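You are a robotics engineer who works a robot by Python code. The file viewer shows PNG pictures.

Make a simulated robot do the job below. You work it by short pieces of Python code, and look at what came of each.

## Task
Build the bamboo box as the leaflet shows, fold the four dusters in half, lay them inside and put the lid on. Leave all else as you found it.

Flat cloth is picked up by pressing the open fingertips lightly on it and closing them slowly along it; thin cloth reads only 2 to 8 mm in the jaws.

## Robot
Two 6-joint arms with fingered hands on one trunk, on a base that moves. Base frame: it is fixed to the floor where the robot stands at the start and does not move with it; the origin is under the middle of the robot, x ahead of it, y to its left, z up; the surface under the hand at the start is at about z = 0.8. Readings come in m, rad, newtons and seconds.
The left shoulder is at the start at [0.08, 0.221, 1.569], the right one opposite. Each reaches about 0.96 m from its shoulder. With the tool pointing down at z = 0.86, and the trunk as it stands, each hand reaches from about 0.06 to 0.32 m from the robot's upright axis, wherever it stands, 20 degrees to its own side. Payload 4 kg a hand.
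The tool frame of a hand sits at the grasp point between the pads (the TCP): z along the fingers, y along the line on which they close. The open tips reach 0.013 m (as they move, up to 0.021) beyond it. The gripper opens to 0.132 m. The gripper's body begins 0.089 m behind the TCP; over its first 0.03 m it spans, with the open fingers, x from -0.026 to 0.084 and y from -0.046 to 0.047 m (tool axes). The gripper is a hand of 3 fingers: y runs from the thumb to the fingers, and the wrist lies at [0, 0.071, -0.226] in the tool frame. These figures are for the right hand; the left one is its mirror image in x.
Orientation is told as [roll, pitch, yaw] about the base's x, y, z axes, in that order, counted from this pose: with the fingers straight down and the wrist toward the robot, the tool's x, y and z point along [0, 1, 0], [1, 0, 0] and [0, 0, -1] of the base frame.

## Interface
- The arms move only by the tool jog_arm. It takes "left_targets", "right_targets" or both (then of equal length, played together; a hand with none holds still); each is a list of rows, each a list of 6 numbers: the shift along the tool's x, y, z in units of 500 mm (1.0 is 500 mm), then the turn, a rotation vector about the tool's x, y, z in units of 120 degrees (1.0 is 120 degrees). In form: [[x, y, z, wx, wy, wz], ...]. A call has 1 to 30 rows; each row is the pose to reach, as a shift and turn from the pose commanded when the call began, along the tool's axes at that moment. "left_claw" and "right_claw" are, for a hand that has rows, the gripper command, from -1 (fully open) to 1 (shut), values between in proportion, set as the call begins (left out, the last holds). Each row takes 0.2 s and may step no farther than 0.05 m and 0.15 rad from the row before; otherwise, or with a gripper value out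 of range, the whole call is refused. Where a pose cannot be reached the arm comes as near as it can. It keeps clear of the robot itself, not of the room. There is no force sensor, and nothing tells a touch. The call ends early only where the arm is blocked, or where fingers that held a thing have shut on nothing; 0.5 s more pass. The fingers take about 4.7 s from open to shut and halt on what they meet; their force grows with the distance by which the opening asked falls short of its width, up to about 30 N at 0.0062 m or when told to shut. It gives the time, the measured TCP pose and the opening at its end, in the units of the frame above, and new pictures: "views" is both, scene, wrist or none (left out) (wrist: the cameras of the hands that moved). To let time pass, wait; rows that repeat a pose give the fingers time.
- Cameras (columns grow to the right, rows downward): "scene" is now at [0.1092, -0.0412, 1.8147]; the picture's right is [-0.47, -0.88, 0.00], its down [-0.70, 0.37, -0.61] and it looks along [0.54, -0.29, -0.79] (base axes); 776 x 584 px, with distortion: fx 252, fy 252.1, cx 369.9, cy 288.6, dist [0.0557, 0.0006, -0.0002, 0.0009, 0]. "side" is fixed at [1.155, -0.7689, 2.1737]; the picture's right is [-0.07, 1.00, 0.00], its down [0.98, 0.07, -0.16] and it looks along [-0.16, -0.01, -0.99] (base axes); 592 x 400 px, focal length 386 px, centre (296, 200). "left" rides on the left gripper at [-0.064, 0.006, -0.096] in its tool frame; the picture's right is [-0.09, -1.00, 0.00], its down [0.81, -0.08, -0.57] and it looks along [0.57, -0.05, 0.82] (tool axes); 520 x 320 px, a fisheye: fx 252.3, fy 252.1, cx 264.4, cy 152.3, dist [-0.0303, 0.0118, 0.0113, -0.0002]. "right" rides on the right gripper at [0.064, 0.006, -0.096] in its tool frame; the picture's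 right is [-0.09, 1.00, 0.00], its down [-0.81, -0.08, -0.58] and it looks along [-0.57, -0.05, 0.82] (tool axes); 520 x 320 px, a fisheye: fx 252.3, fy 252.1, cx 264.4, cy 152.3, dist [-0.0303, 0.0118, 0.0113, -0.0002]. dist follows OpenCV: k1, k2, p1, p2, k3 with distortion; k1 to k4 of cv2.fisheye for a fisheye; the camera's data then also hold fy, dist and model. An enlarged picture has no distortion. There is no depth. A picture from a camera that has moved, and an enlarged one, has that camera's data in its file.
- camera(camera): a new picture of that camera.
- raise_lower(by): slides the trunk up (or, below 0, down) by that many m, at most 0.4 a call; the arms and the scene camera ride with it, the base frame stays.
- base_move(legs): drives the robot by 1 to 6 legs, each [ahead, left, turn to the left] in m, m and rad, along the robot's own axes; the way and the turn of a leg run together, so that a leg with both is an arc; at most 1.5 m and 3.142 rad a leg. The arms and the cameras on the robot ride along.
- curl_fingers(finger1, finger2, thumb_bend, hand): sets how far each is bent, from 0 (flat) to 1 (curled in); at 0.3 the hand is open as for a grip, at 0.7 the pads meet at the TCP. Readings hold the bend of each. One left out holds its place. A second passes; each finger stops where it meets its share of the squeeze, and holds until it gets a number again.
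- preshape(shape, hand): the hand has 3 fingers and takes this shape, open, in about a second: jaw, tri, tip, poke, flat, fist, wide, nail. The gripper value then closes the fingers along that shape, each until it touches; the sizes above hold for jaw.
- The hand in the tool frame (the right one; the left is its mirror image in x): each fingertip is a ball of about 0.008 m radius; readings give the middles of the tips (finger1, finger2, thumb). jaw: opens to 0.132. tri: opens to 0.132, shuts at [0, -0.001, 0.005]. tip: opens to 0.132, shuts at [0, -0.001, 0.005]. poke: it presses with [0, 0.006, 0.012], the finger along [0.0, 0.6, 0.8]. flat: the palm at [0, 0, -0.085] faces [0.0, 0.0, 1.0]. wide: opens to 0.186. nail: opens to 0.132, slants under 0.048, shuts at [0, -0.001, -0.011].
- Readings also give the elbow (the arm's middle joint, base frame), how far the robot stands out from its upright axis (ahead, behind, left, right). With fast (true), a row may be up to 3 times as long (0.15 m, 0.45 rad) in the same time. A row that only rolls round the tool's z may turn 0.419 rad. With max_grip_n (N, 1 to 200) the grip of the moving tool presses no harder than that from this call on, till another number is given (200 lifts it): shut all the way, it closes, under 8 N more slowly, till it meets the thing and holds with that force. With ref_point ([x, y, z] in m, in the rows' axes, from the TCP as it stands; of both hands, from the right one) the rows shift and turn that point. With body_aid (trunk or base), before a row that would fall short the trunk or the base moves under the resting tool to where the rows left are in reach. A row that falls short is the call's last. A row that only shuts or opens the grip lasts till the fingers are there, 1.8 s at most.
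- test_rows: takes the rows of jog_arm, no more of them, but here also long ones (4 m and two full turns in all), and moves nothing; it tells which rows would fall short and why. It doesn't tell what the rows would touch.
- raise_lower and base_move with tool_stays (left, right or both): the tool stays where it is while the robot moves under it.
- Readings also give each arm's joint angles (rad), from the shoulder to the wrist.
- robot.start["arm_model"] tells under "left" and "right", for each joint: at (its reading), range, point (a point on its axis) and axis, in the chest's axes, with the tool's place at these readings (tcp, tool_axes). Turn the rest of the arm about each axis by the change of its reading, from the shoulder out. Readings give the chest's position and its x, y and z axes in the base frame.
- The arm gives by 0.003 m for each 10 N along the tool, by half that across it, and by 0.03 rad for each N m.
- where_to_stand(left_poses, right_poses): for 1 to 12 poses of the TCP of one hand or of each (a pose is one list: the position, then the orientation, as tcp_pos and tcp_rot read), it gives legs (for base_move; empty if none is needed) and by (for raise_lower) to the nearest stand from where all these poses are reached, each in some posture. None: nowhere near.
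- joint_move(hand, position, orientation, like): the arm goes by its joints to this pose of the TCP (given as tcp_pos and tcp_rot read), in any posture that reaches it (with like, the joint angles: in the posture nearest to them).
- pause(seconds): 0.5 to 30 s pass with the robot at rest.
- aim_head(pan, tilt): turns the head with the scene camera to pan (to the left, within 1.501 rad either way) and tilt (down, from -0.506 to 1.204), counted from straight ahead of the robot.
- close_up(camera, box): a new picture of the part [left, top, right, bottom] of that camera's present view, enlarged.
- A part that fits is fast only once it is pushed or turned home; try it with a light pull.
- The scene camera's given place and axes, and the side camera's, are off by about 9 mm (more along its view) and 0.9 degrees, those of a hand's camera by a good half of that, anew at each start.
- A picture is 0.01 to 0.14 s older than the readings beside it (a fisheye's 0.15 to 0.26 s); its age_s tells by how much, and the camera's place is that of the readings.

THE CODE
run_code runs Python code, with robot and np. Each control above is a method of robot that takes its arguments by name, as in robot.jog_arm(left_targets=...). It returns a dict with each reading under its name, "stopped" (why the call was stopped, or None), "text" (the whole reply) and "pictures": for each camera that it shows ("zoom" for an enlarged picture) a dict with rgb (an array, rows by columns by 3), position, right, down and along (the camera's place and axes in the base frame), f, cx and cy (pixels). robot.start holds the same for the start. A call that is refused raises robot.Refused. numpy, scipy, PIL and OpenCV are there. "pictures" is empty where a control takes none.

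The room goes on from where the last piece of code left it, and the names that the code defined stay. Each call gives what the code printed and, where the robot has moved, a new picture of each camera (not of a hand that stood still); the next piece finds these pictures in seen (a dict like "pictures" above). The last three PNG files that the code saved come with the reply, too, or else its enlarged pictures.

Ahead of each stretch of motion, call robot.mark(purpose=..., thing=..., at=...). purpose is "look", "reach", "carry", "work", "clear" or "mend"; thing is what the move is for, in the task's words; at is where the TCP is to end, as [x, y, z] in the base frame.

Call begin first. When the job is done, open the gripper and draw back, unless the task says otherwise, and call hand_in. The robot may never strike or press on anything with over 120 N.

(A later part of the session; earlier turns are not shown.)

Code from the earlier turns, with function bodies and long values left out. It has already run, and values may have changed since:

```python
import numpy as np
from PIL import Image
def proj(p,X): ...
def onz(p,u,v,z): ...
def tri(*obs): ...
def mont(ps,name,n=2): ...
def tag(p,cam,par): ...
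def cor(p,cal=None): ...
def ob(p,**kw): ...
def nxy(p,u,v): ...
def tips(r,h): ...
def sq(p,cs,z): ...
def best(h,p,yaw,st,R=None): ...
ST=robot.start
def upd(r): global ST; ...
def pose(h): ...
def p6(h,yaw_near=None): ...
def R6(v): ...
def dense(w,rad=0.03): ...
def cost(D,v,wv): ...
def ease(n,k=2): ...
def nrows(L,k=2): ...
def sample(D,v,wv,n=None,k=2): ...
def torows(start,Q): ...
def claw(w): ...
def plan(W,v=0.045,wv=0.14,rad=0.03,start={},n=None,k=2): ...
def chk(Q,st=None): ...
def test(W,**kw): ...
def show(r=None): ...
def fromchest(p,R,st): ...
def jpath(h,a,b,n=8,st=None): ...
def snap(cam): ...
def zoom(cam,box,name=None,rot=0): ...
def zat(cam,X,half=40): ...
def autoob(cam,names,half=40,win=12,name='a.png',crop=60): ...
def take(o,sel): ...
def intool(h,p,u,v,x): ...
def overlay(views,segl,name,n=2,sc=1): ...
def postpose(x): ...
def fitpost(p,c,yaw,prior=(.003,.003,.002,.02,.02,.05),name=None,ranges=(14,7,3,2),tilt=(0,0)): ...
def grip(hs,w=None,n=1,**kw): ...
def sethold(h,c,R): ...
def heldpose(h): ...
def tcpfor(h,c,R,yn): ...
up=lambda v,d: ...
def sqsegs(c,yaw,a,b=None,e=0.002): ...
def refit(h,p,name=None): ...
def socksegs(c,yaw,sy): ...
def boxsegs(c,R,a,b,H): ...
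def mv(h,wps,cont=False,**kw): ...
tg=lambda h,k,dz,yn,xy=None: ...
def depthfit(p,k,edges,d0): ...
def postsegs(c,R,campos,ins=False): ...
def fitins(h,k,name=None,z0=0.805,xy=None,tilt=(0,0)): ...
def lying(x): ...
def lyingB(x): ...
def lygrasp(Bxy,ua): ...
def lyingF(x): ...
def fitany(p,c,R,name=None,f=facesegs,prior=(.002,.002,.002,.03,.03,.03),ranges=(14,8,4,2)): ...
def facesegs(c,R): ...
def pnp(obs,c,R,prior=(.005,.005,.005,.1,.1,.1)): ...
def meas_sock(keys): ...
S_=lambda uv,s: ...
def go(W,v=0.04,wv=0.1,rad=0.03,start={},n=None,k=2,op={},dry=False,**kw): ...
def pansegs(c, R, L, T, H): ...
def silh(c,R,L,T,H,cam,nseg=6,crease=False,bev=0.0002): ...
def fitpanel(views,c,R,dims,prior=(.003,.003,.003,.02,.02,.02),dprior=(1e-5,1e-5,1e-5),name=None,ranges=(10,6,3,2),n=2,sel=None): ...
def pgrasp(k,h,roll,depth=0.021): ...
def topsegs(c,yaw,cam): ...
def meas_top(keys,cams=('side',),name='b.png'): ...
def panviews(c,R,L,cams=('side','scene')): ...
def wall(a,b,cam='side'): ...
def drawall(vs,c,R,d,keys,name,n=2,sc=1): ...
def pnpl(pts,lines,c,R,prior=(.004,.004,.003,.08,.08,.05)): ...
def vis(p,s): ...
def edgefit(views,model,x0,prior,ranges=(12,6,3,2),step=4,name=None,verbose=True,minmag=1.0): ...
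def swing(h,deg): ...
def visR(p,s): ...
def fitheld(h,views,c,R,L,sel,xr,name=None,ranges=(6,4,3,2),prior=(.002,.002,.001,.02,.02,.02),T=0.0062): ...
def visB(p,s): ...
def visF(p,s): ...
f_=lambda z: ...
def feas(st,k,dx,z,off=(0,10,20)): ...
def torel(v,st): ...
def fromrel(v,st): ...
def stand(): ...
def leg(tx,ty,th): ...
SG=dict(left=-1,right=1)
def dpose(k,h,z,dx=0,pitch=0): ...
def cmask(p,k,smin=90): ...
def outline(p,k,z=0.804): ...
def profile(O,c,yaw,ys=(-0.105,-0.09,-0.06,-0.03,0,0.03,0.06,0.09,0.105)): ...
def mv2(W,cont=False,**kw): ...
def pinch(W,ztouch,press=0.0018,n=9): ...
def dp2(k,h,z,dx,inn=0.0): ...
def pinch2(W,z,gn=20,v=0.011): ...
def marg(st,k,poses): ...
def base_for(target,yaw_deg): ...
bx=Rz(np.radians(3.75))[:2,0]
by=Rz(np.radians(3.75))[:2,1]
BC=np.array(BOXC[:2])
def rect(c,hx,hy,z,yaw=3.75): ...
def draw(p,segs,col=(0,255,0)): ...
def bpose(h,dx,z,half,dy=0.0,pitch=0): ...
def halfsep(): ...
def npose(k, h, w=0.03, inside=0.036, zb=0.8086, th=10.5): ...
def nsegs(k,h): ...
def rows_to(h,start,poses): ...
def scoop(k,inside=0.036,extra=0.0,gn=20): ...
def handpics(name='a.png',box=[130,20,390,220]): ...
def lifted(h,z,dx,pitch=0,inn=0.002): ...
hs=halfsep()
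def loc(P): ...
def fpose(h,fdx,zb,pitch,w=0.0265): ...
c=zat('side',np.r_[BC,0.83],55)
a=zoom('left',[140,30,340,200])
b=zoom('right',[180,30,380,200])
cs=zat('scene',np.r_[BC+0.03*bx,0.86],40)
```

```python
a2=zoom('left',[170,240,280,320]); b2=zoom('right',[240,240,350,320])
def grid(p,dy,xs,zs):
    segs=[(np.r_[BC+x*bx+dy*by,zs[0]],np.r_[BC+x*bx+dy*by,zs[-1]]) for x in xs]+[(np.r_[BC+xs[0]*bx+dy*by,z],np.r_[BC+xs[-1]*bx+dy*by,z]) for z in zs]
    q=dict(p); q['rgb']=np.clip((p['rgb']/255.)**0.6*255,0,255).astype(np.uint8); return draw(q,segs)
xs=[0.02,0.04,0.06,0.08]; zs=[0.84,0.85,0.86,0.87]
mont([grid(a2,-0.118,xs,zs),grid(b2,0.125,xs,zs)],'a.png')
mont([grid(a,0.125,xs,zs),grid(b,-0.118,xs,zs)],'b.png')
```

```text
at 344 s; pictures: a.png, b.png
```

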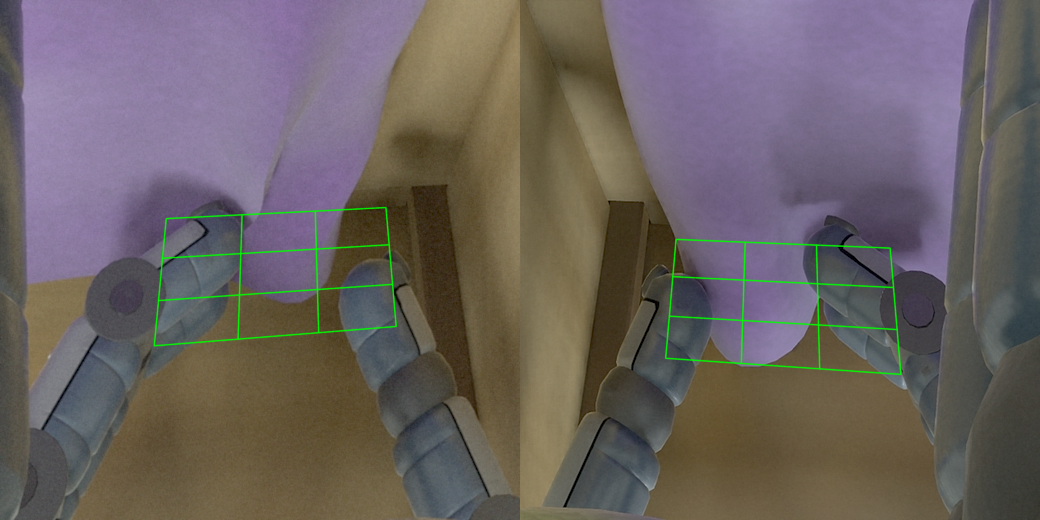

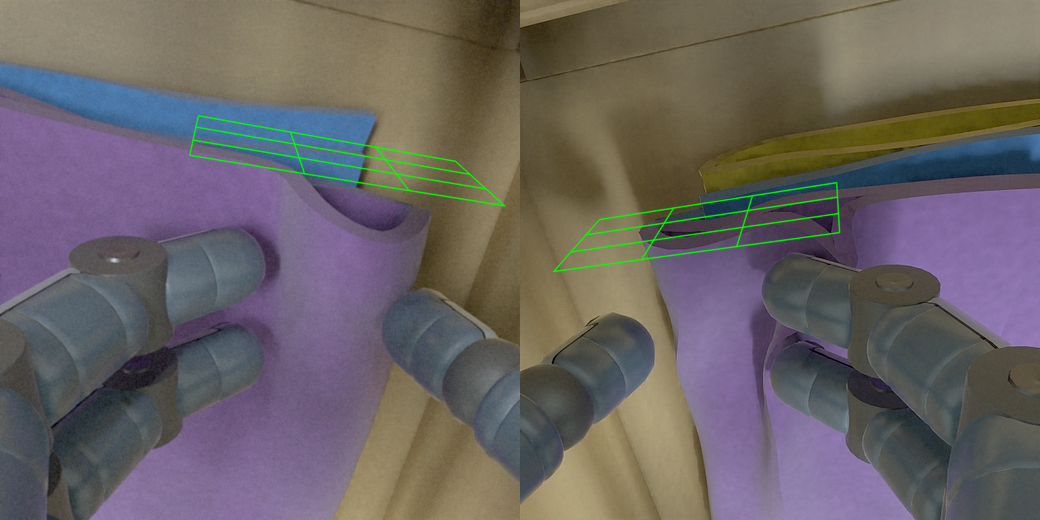

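```python
r=mv2({'left':[fpose('left',0.0285,0.848,7)],'right':[fpose('right',0.026,0.847,3)]},v=0.005,wv=0.04,k=2,cont=True)
for h in SG: print([loc(t) for t in tips(ST,h)])
r=grip(['left','right'],None,n=6,max_grip_n=20)
snap('left'); snap('right'); a=zoom('left',[140,30,340,200]); b=zoom('right',[180,30,380,200]); mont([a,b],'b.png')
a2=zoom('left',[170,240,280,320]); b2=zoom('right',[240,240,350,320]); mont([grid(a2,-0.118,xs,zs),grid(b2,0.125,xs,zs)],'a.png')
```

```text
left 5 rows -> [   0.7168   -0.7785    0.8636    0.2865    7.1047 -170.2258] err mm [0.  0.1 0.1] w 0.0257
right 5 rows -> [  0.7277  -0.9651   0.8615   0.       3.094  177.6742] err mm [0.7 1.  0.4] w 0.0257
[array([0.0287, 0.1033, 0.856 ]), array([0.0308, 0.0802, 0.8562]), array([0.071 , 0.0961, 0.8625])]
[array([ 0.0265, -0.1024,  0.8558]), array([ 0.0294, -0.0782,  0.8555]), array([ 0.0695, -0.095 ,  0.8584])]
left w 0.0022 [   0.7166   -0.7786    0.8634    0.2865    7.1047 -170.2258] [[-0.0121, 0.007, 0.0035], [0.0125, 0.0041, 0.0055], [0.0001, -0.0099, 0.0041]] None
right w 0.0 [  0.727   -0.9655   0.8615   0.       2.9794 177.6742] [[0.0124, 0.0055, 0.0064], [-0.012, 0.0083, 0.0066], [-0.0005, -0.0112, 0.0054]] None
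at 350 s; pictures: scene, right, left, side, b.png, a.png
```

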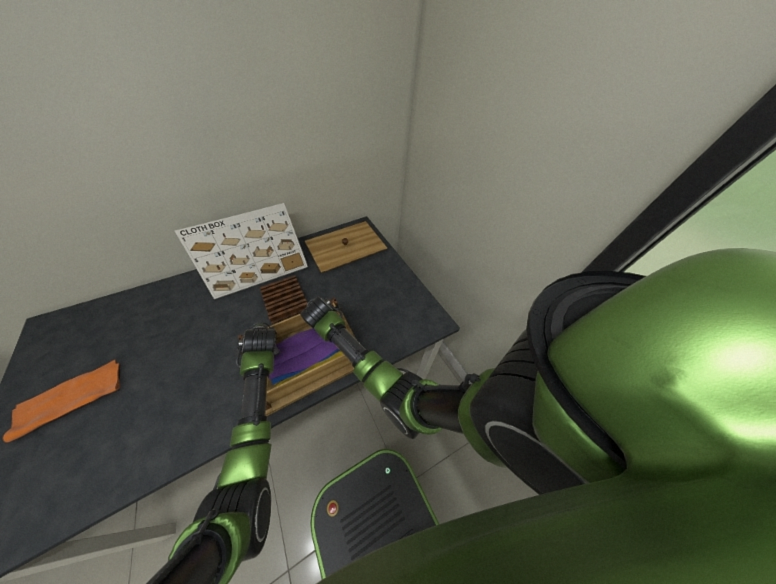

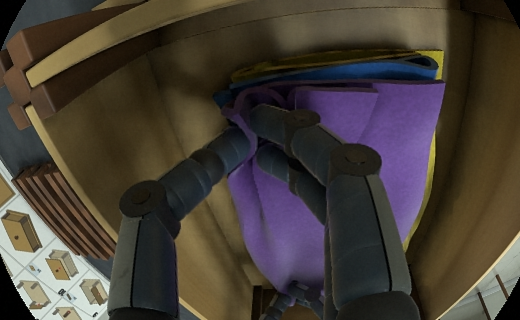

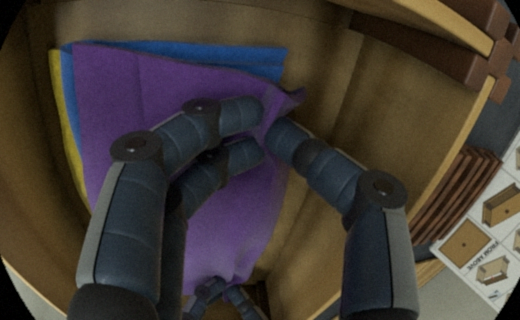

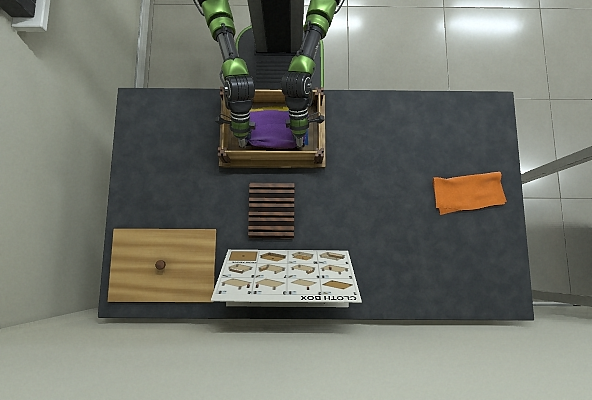

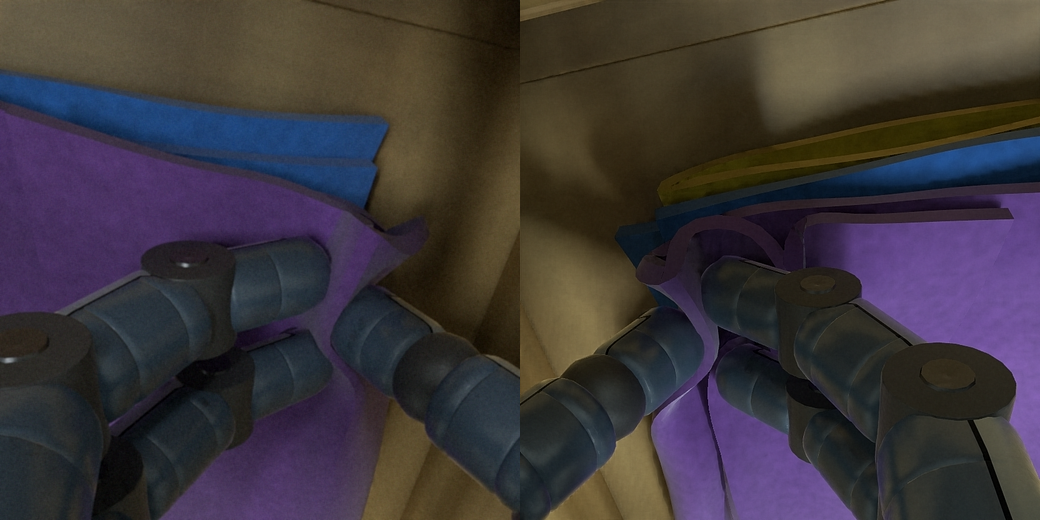

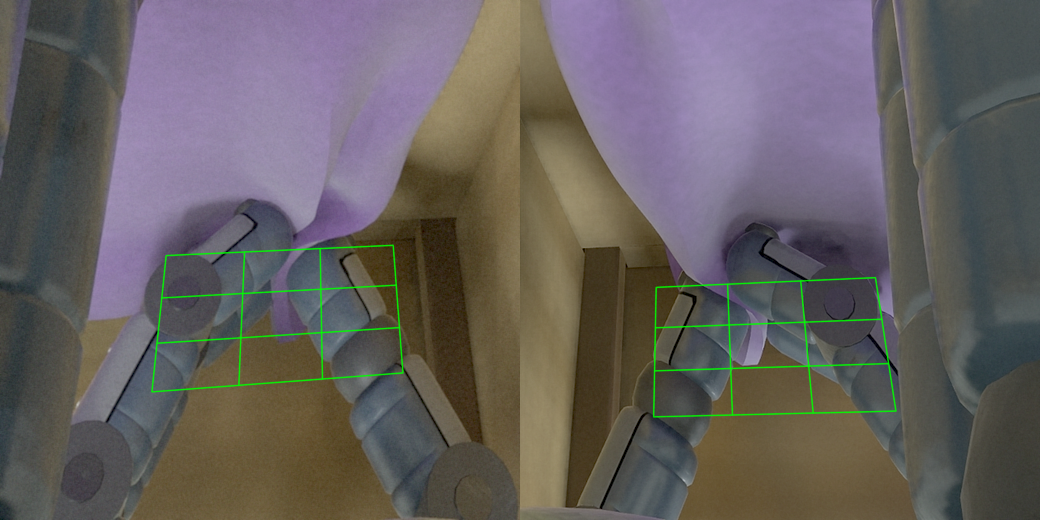

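```python
hs2=hs-0.001
path=[(0.028,0.912,4),(-0.005,0.945,0),(-0.03,0.953,0)]
r=mv2({h:[bpose(h,dx,z,hs2,0,pt) for dx,z,pt in path] for h in SG},v=0.012,k=3,rad=0.02,cont=True)
def bright(p): q=dict(p); q['rgb']=np.clip((p['rgb']/255.)**0.65*255,0,255).astype(np.uint8); return q
snap('left'); snap('right'); a=zoom('left',[160,0,360,170]); b=zoom('right',[160,0,360,170]); mont([bright(a),bright(b)],'a.png')
snap('scene'); cs=zat('scene',np.r_[BC-0.04*bx,0.88],50); Image.fromarray(bright(cs)['rgb']).save('b.png')
snap('side'); c=zat('side',np.r_[BC,0.86],40); Image.fromarray(c['rgb']).resize((1184,800),Image.BICUBIC).save('c.png')
```

```text
left 14 rows -> [   0.6384   -0.7838    0.9524   -0.1146   -0.1719 -170.2258] err mm [ 0.1  1.  -0.6] w 0.0022
right 14 rows -> [  0.6508  -0.9697   0.9529   0.       0.1719 177.6742] err mm [ 0.3  0.4 -0.1] w 0.0
at 353 s; pictures: scene, right, left, side, a.png, b.png, c.png
```

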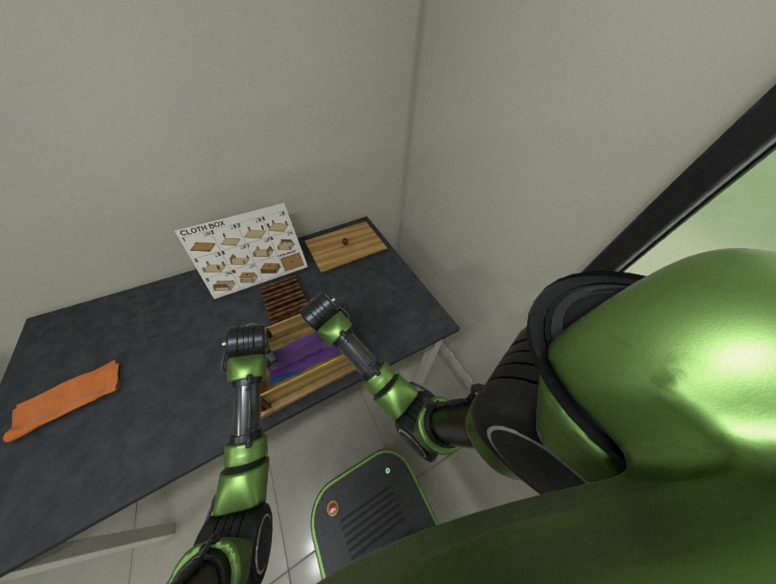

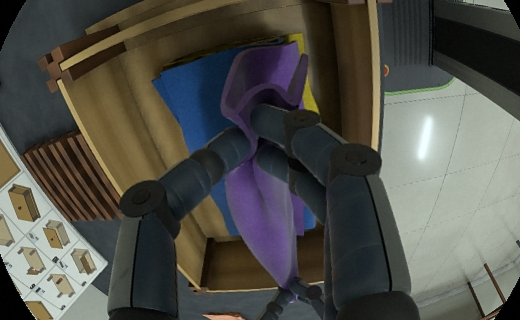

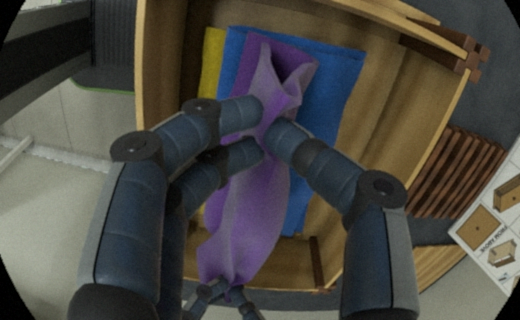

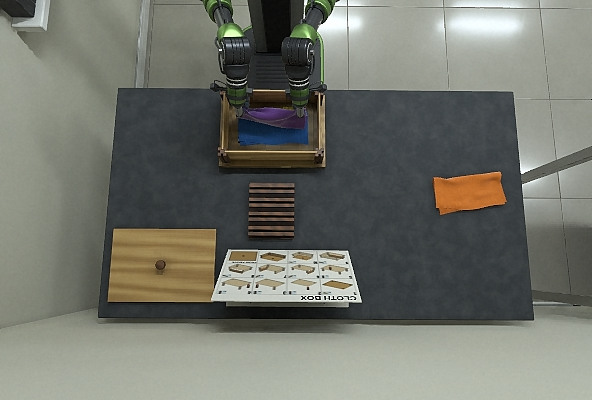

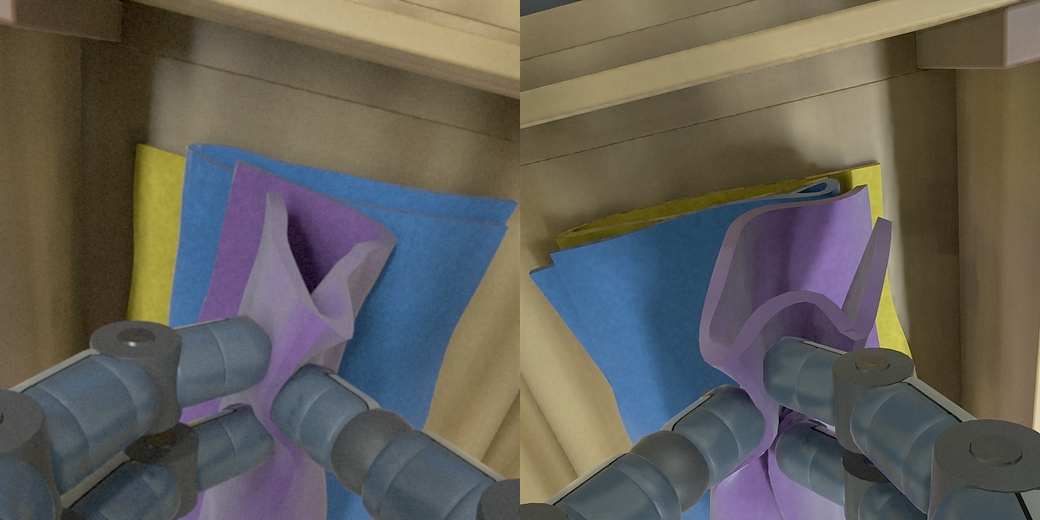

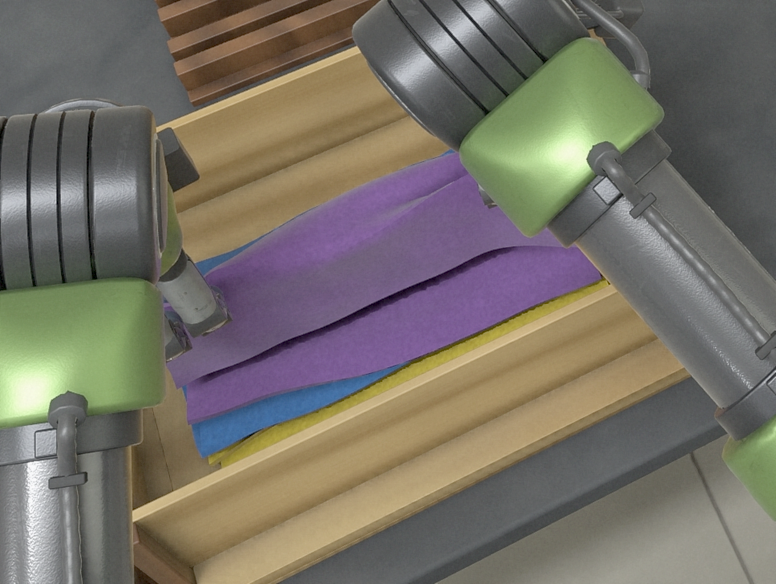

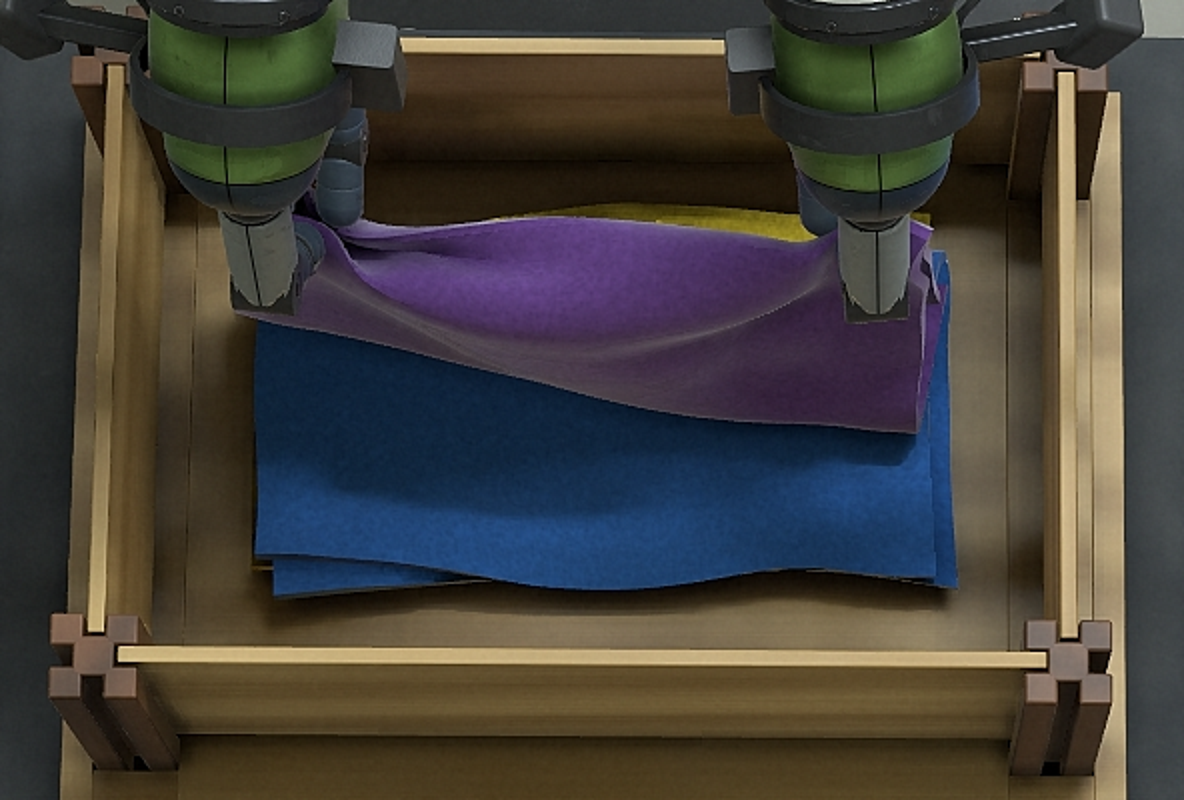

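```python
ca,cb,cc,cS=cor(a),cor(b),cor(c),cor(cs)
def T_(*o): P,e=tri(*o); return loc(P),np.round(np.array(e)*1e3,1)
print('L top',T_((ca,274,194),(cS,177,387))); print('L bot',T_((ca,237,162),(cS,189,423)))
print('R bot',T_((cb,347,186),(cS,603,280)))
for z in (0.86,0.87,0.88,0.89): print('R top',loc(onz(cb,365,222,z)), proj(cS,onz(cb,365,222,z))[0].round(0))
print('top edge',[loc(onz(cS,u,v,0.875)) for u,v in((250,357),(330,325),(400,293),(460,265),(500,247),(550,246))])
print('bot edge',[loc(onz(cS,u,v,0.853)) for u,v in((260,397),(340,380),(410,362),(480,330),(540,301),(590,284))])
a2=zoom('left',[160,200,300,320]); b2=zoom('right',[230,200,370,320]); xs2=[-0.08,-0.06,-0.04,-0.02,0]; zs2=[0.85,0.87,0.89,0.91,0.93]
mont([grid(a2,-0.118,xs2,zs2),grid(b2,0.122,xs2,zs2)],'a.png')
```

```text
L top (array([-0.0336,  0.1221,  0.871 ]), array([0.8, 0.8]))
L bot (array([-0.0468,  0.1254,  0.8496]), array([0.6, 0.6]))
R bot (array([-0.0691, -0.1192,  0.8341]), array([0.7, 0.7]))
R top [-0.0709 -0.1109  0.86  ] [586. 270.]
R top [-0.0696 -0.1135  0.87  ] [587. 260.]
R top [-0.0684 -0.116   0.88  ] [589. 249.]
R top [-0.0671 -0.1186  0.89  ] [590. 238.]
top edge [array([-0.0381,  0.0807,  0.875 ]), array([-0.0407,  0.0346,  0.875 ]), array([-0.0407, -0.0076,  0.875 ]), array([-0.0403, -0.0448,  0.875 ]), array([-0.0405, -0.07  ,  0.875 ]), array([-0.0537, -0.0967,  0.875 ])]
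bot edge [array([-0.0527,  0.0851,  0.853 ]), array([-0.0643,  0.0412,  0.853 ]), array([-0.0728,  0.0017,  0.853 ]), array([-0.0734, -0.0413,  0.853 ]), array([-0.0729, -0.0795,  0.853 ]), array([-0.0768, -0.1103,  0.853 ])]
at 353 s; pictures: a.png
```

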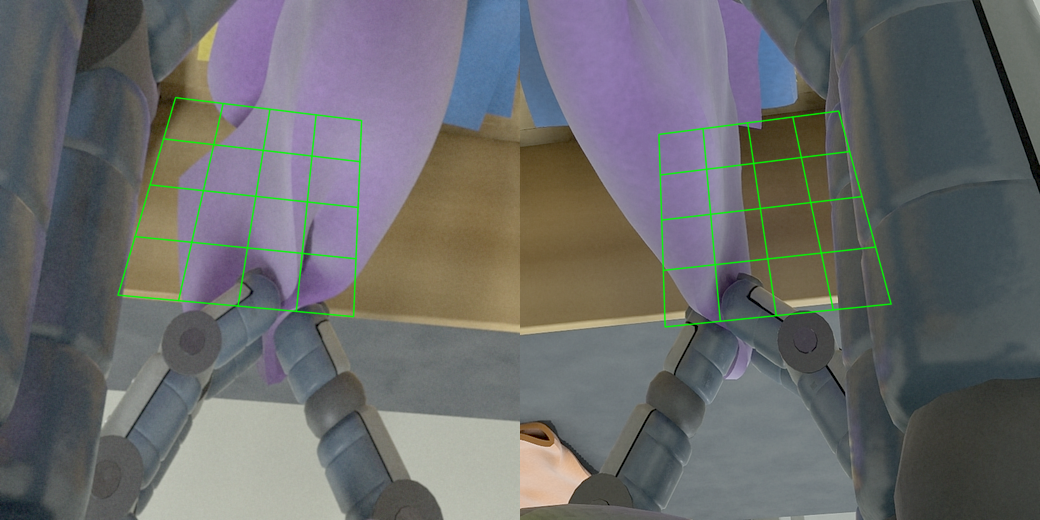

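```python
pathL=[(-0.049,0.950,0),(-0.052,0.930,0),(-0.030,0.911,2),(0.009,0.872,7)]
pathR=[(-0.052,0.950,0),(-0.056,0.926,0),(-0.036,0.908,2),(0.001,0.872,7)]
r=mv2({'left':[bpose('left',dx,z,hs2,0,pt) for dx,z,pt in pathL],'right':[bpose('right',dx,z,hs2,0,pt) for dx,z,pt in pathR]},v=0.009,k=2,rad=0.006,cont=True)
snap('left'); snap('right'); a=zoom('left',[90,10,380,190]); b=zoom('right',[150,10,440,190]); mont([bright(a),bright(b)],'a.png')
snap('scene'); cs=zat('scene',np.r_[BC-0.02*bx,0.86],50); Image.fromarray(bright(cs)['rgb']).save('b.png')
snap('side'); c=zat('side',np.r_[BC,0.86],40); Image.fromarray(c['rgb']).resize((1184,800),Image.BICUBIC).save('c.png')
```

```text
left 16 rows -> [   0.6775   -0.782     0.8724    0.1719    6.8182 -170.2831] err mm [0.2 0.2 0.4] w 0.0022
right 16 rows -> [  0.6815  -0.9677   0.8725   0.1146   6.9901 177.6742] err mm [0.1 0.4 0.5] w 0.0
at 357 s; pictures: scene, right, left, side, a.png, b.png, c.png
```

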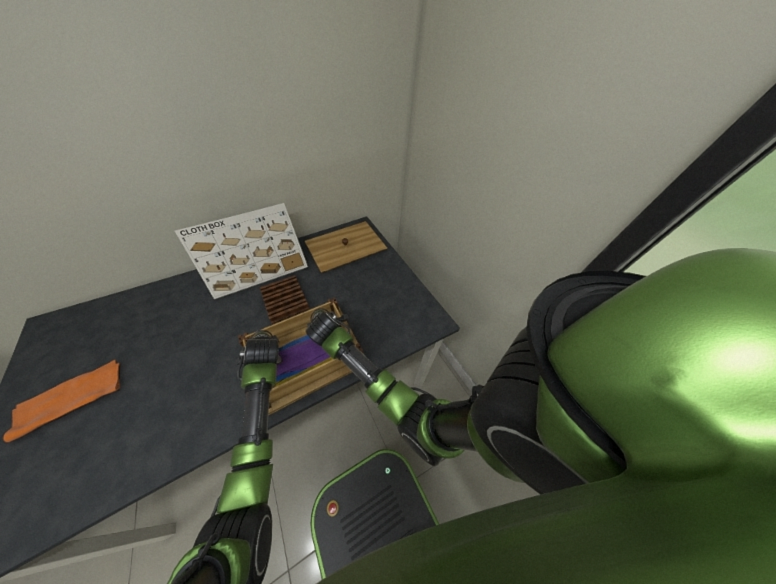

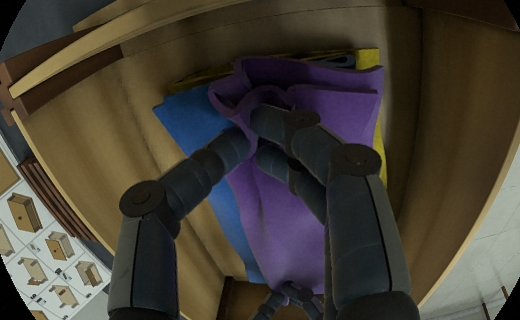

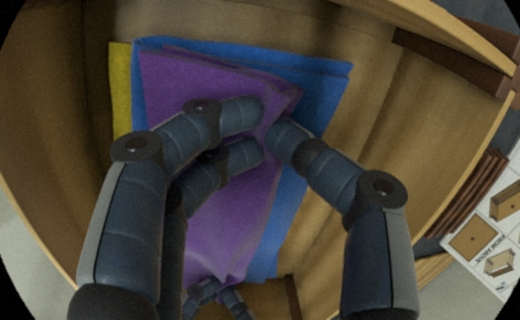

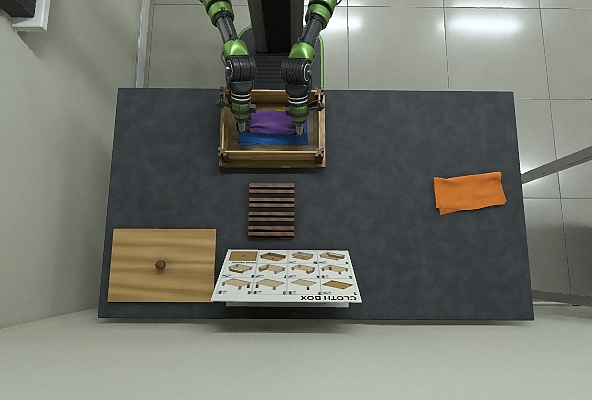

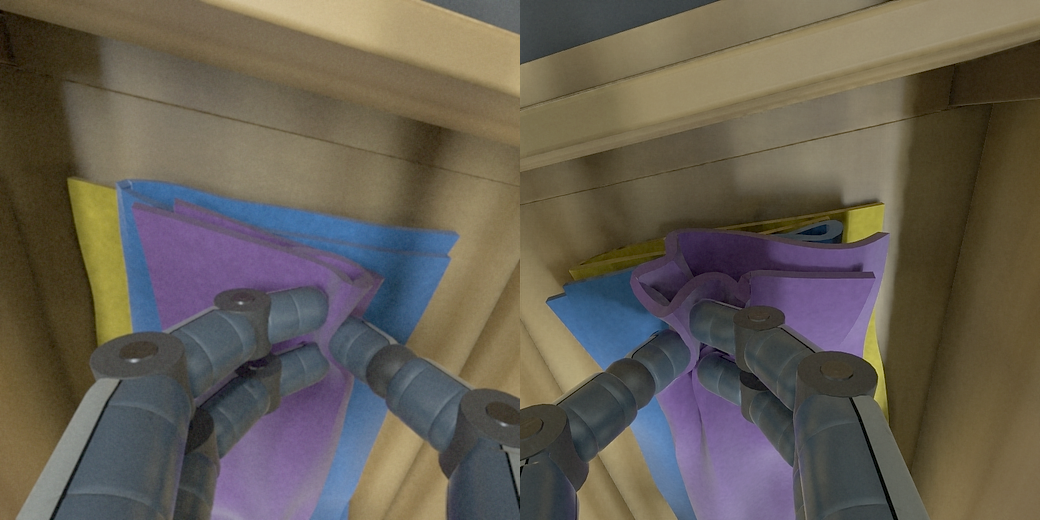

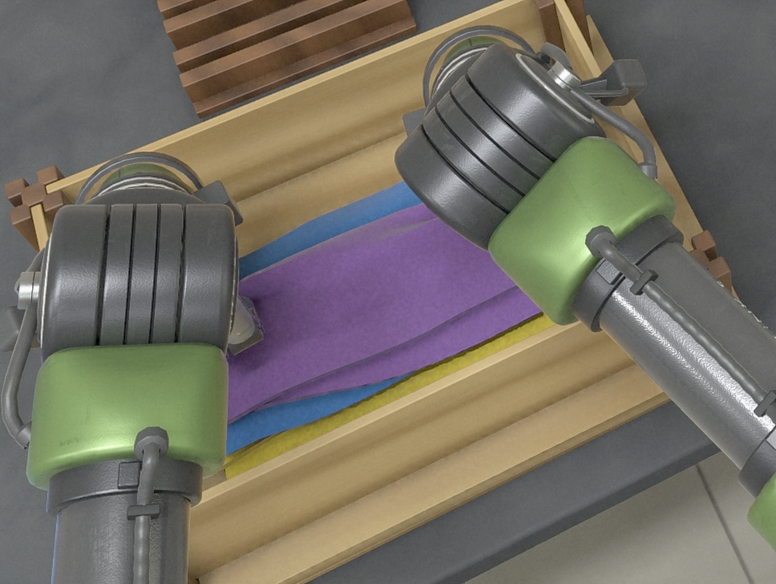

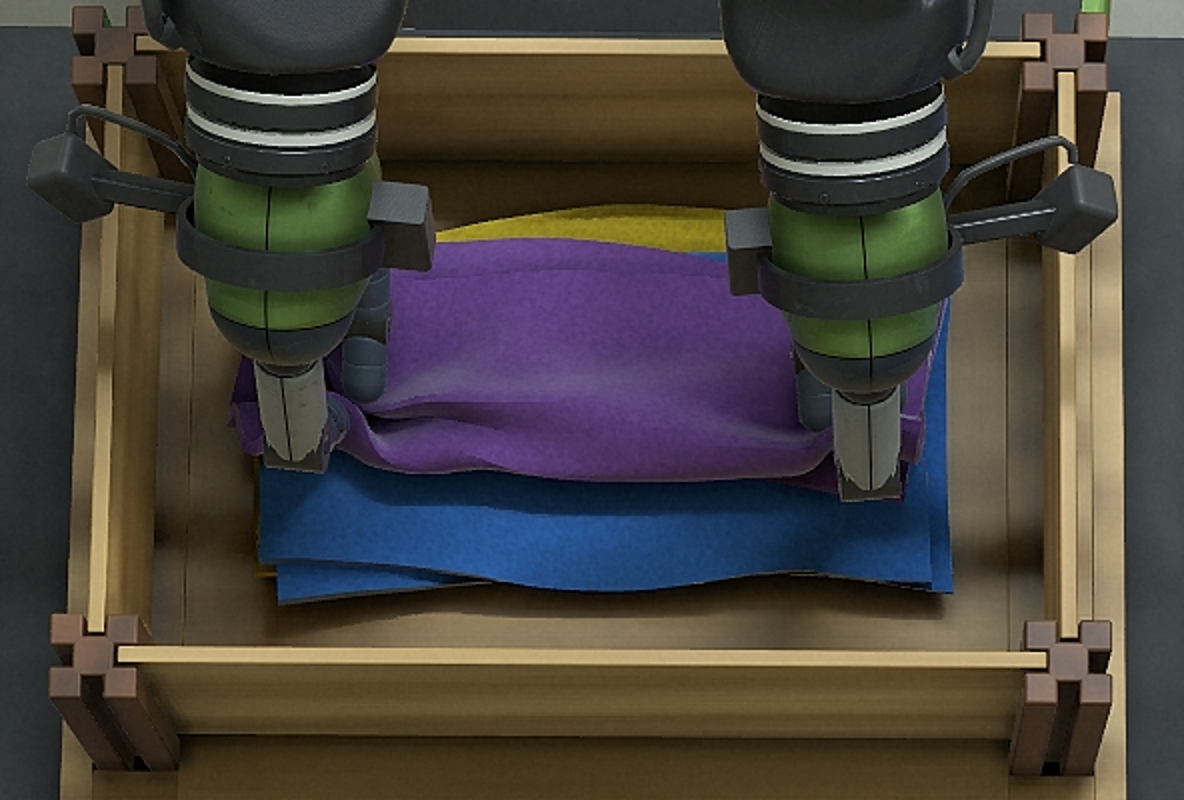

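```python
a=zoom('left',[215,50,325,150]); b=zoom('right',[195,45,305,145]); mont([bright(a),bright(b)],'a.png')
a2=zoom('left',[170,235,290,320]); b2=zoom('right',[235,235,355,320]); xs2=[-0.02,0,0.02,0.04]; zs2=[0.84,0.85,0.86,0.87,0.88]
mont([grid(a2,-0.118,xs2,zs2),grid(b2,0.122,xs2,zs2)],'b.png')
cc=cor(c); print([loc(onz(cc,u/2,v/2,0.865)) for u,v in((400,472),(600,482),(780,476),(900,497))])
```

```text
[array([ 0.0295, -0.0674,  0.865 ]), array([0.0328, 0.0032, 0.865 ]), array([0.0302, 0.0667, 0.865 ]), array([0.0376, 0.1091, 0.865 ])]
at 357 s; pictures: a.png, b.png
```

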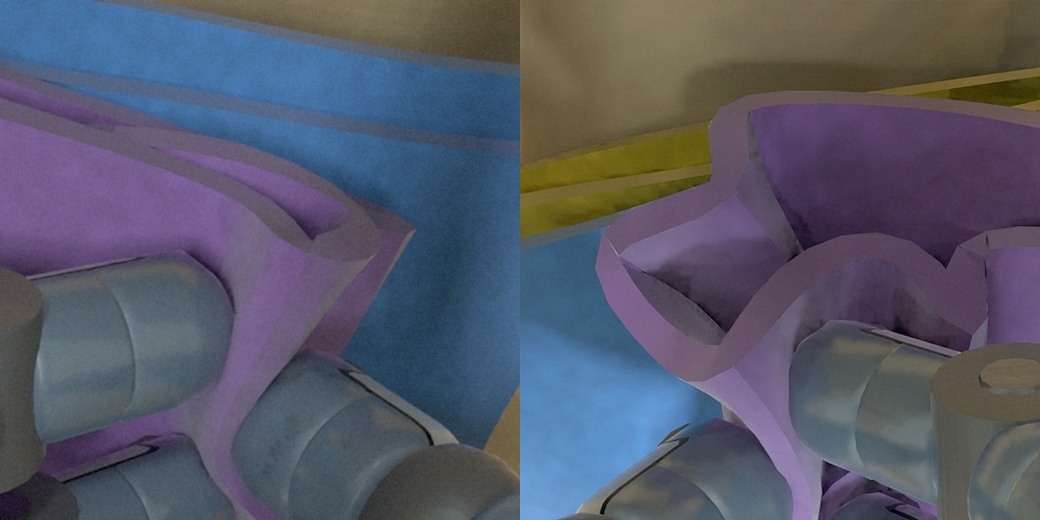

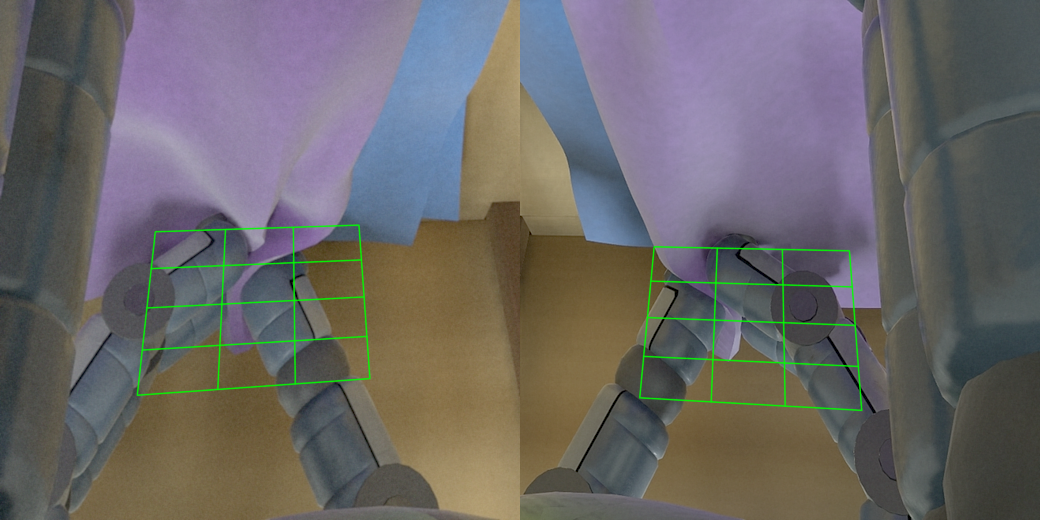

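```python
r=mv2({'left':[bpose('left',0.018,0.882,hs2,0,7),bpose('left',0.028,0.876,hs2,0,5)],'right':[bpose('right',0.003,0.880,hs2,0,7),bpose('right',0.008,0.876,hs2,0,5)]},v=0.007,k=2,rad=0.004,cont=True)
a=zoom('left',[120,20,350,170]); b=zoom('right',[170,20,400,170]); mont([bright(a),bright(b)],'b.png')
r=grip(['left','right'],0.04)
snap('left'); snap('right'); a=zoom('left',[120,20,350,170]); b=zoom('right',[170,20,400,170]); mont([bright(a),bright(b)],'a.png')
snap('side'); c=zat('side',np.r_[BC,0.86],40); Image.fromarray(c['rgb']).resize((1184,800),Image.BICUBIC).save('c.png')
```

```text
left 6 rows -> [   0.6961   -0.7809    0.8761    0.2292    4.9847 -170.2831] err mm [-0.1  0.1  0.1] w 0.0022
right 6 rows -> [  0.6882  -0.9667   0.8759   0.       5.2139 177.6742] err mm [-0.2  1.  -0.1] w 0.0
left w 0.0396 [   0.6963   -0.7809    0.8759    0.2292    4.9847 -170.2831] [[-0.0123, 0.0283, 0.0049], [0.0122, 0.028, 0.0051], [-0.0005, -0.0295, 0.0039]] None
right w 0.042 [  0.6887  -0.9674   0.8763   0.       5.2139 177.6742] [[0.0113, 0.0271, 0.0048], [-0.0125, 0.0291, 0.0051], [-0.0006, -0.029, 0.005]] None
at 360 s; pictures: scene, right, left, side, b.png, a.png, c.png
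```

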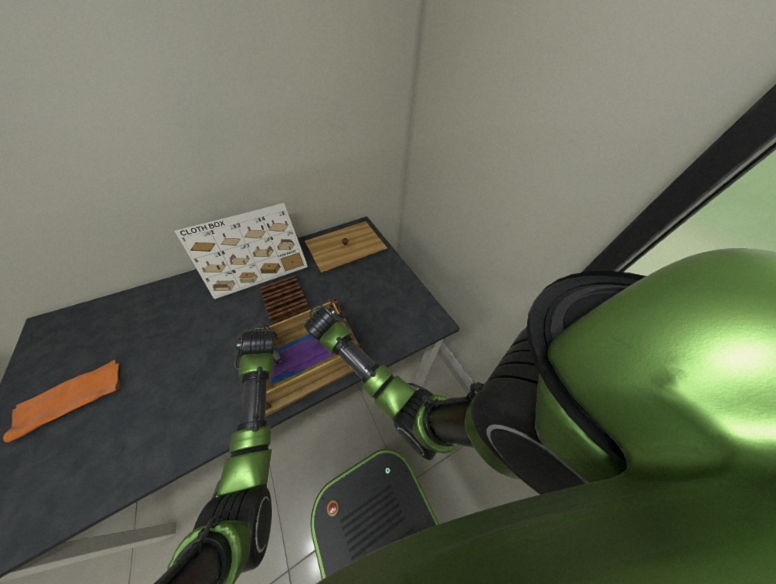

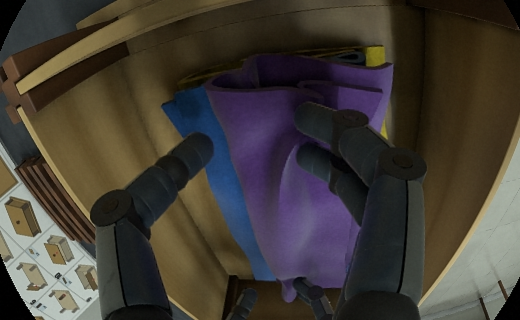

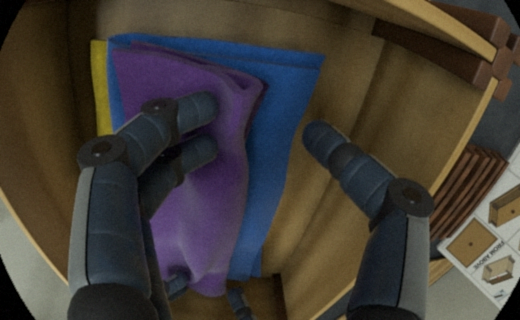

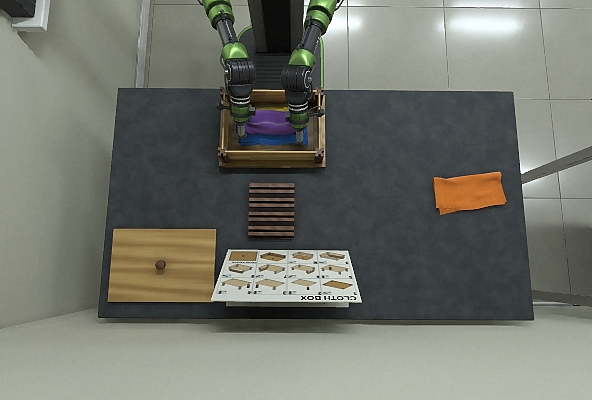

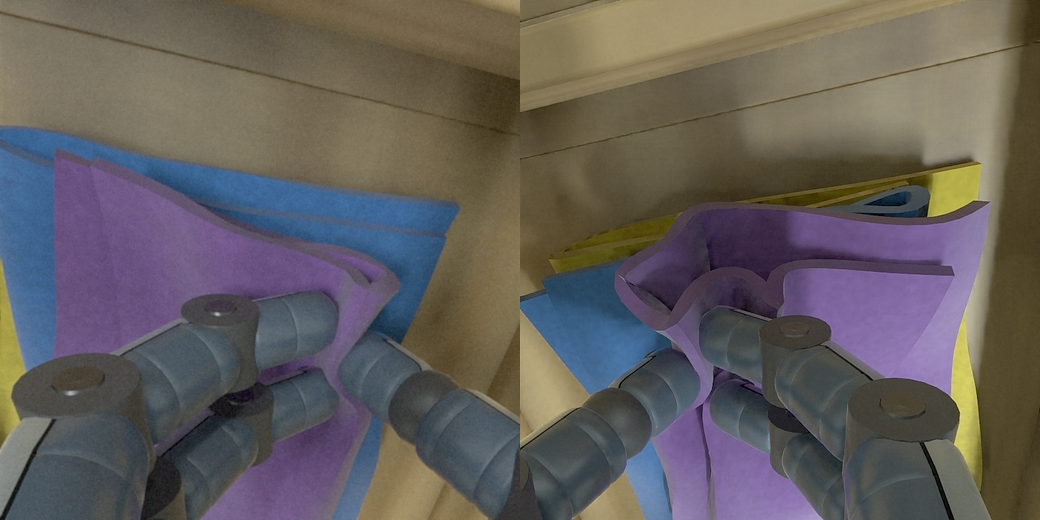

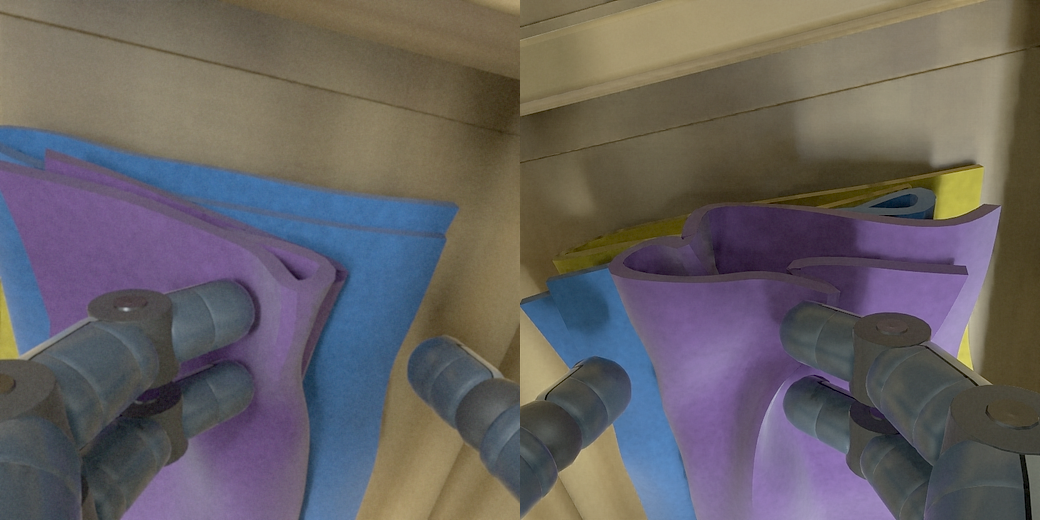

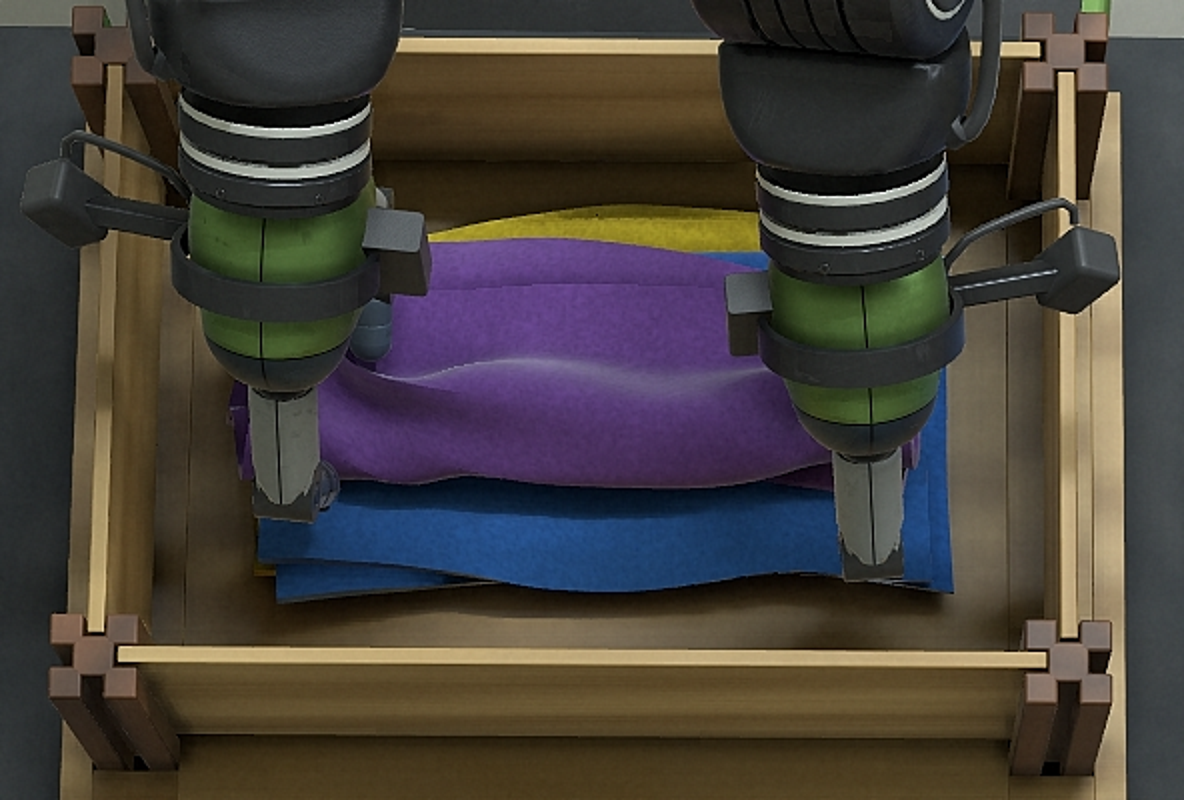

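```python
a2=zoom('left',[165,245,285,320]); b2=zoom('right',[235,245,355,320]); xs2=[-0.02,0,0.02,0.04]; zs2=[0.84,0.85,0.86,0.87,0.88]
mont([grid(a2,-0.11,xs2,zs2),grid(b2,0.115,xs2,zs2)],'b.png')
for h in SG: print([loc(t) for t in tips(ST,h)])
```

```text
[array([-0.0008,  0.1023,  0.8685]), array([0.0021, 0.078 , 0.8684]), array([0.0576, 0.0965, 0.8746])]
[array([-0.0193, -0.1011,  0.8691]), array([-0.0187, -0.0772,  0.8686]), array([ 0.0375, -0.0951,  0.874 ])]
at 360 s; pictures: b.png
```

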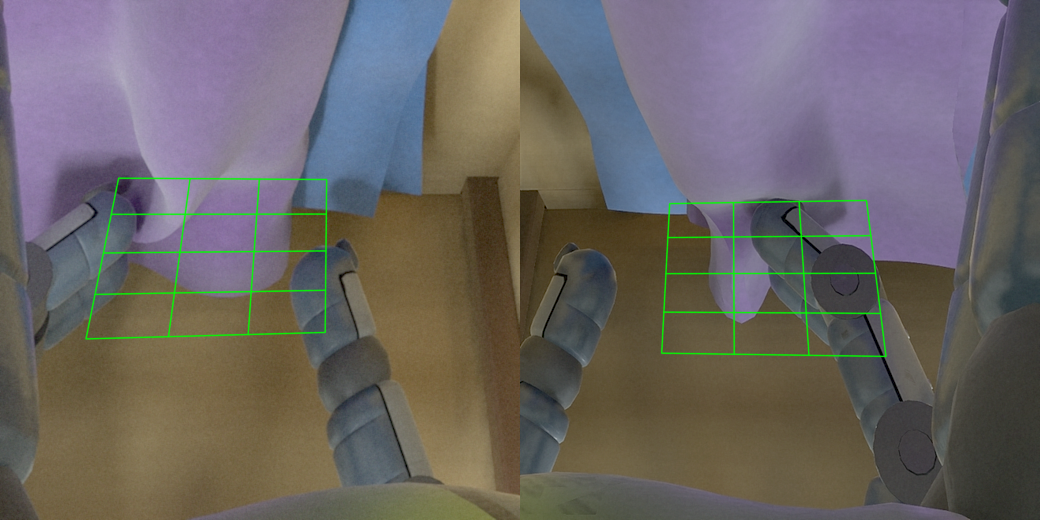

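```python
robot.mark(purpose='mend',thing='purple duster',at=[0.72,-0.57,0.826])
r=mv2({'left':[fpose('left',-0.004,0.8535,2,0.04)],'right':[fpose('right',-0.020,0.852,1,0.04)]},v=0.005,wv=0.04,k=2,cont=True)
r=grip(['left','right'],None,n=8,max_grip_n=20)
snap('left'); snap('right'); a=zoom('left',[150,30,340,190]); b=zoom('right',[180,30,370,190]); mont([bright(a),bright(b)],'b.png')
a2=zoom('left',[165,245,285,320]); b2=zoom('right',[235,245,355,320]); mont([grid(a2,-0.11,xs2,zs2),grid(b2,0.115,xs2,zs2)],'a.png')
```

```text
left 4 rows -> [   0.6919   -0.7797    0.8675    0.1146    1.8908 -170.2258] err mm [0.3 0.6 0. ] w 0.0396
right 4 rows -> [  0.688   -0.968    0.8654  -0.1719   0.9167 177.7315] err mm [-0.   0.7 -0.1] w 0.0407
left w 0.0 [   0.6914   -0.7797    0.8678    0.1146    2.0054 -170.2831] [[-0.0117, 0.0069, 0.0062], [0.0119, 0.0073, 0.0057], [0.0001, -0.0094, 0.004]] None
right w 0.0 [  0.6877  -0.9673   0.8653  -0.2865   0.9167 177.7315] [[0.0125, 0.0068, 0.0062], [-0.012, 0.011, 0.006], [0.0001, -0.0097, 0.0049]] None
at 366 s; pictures: scene, right, left, side, b.png, a.png
```

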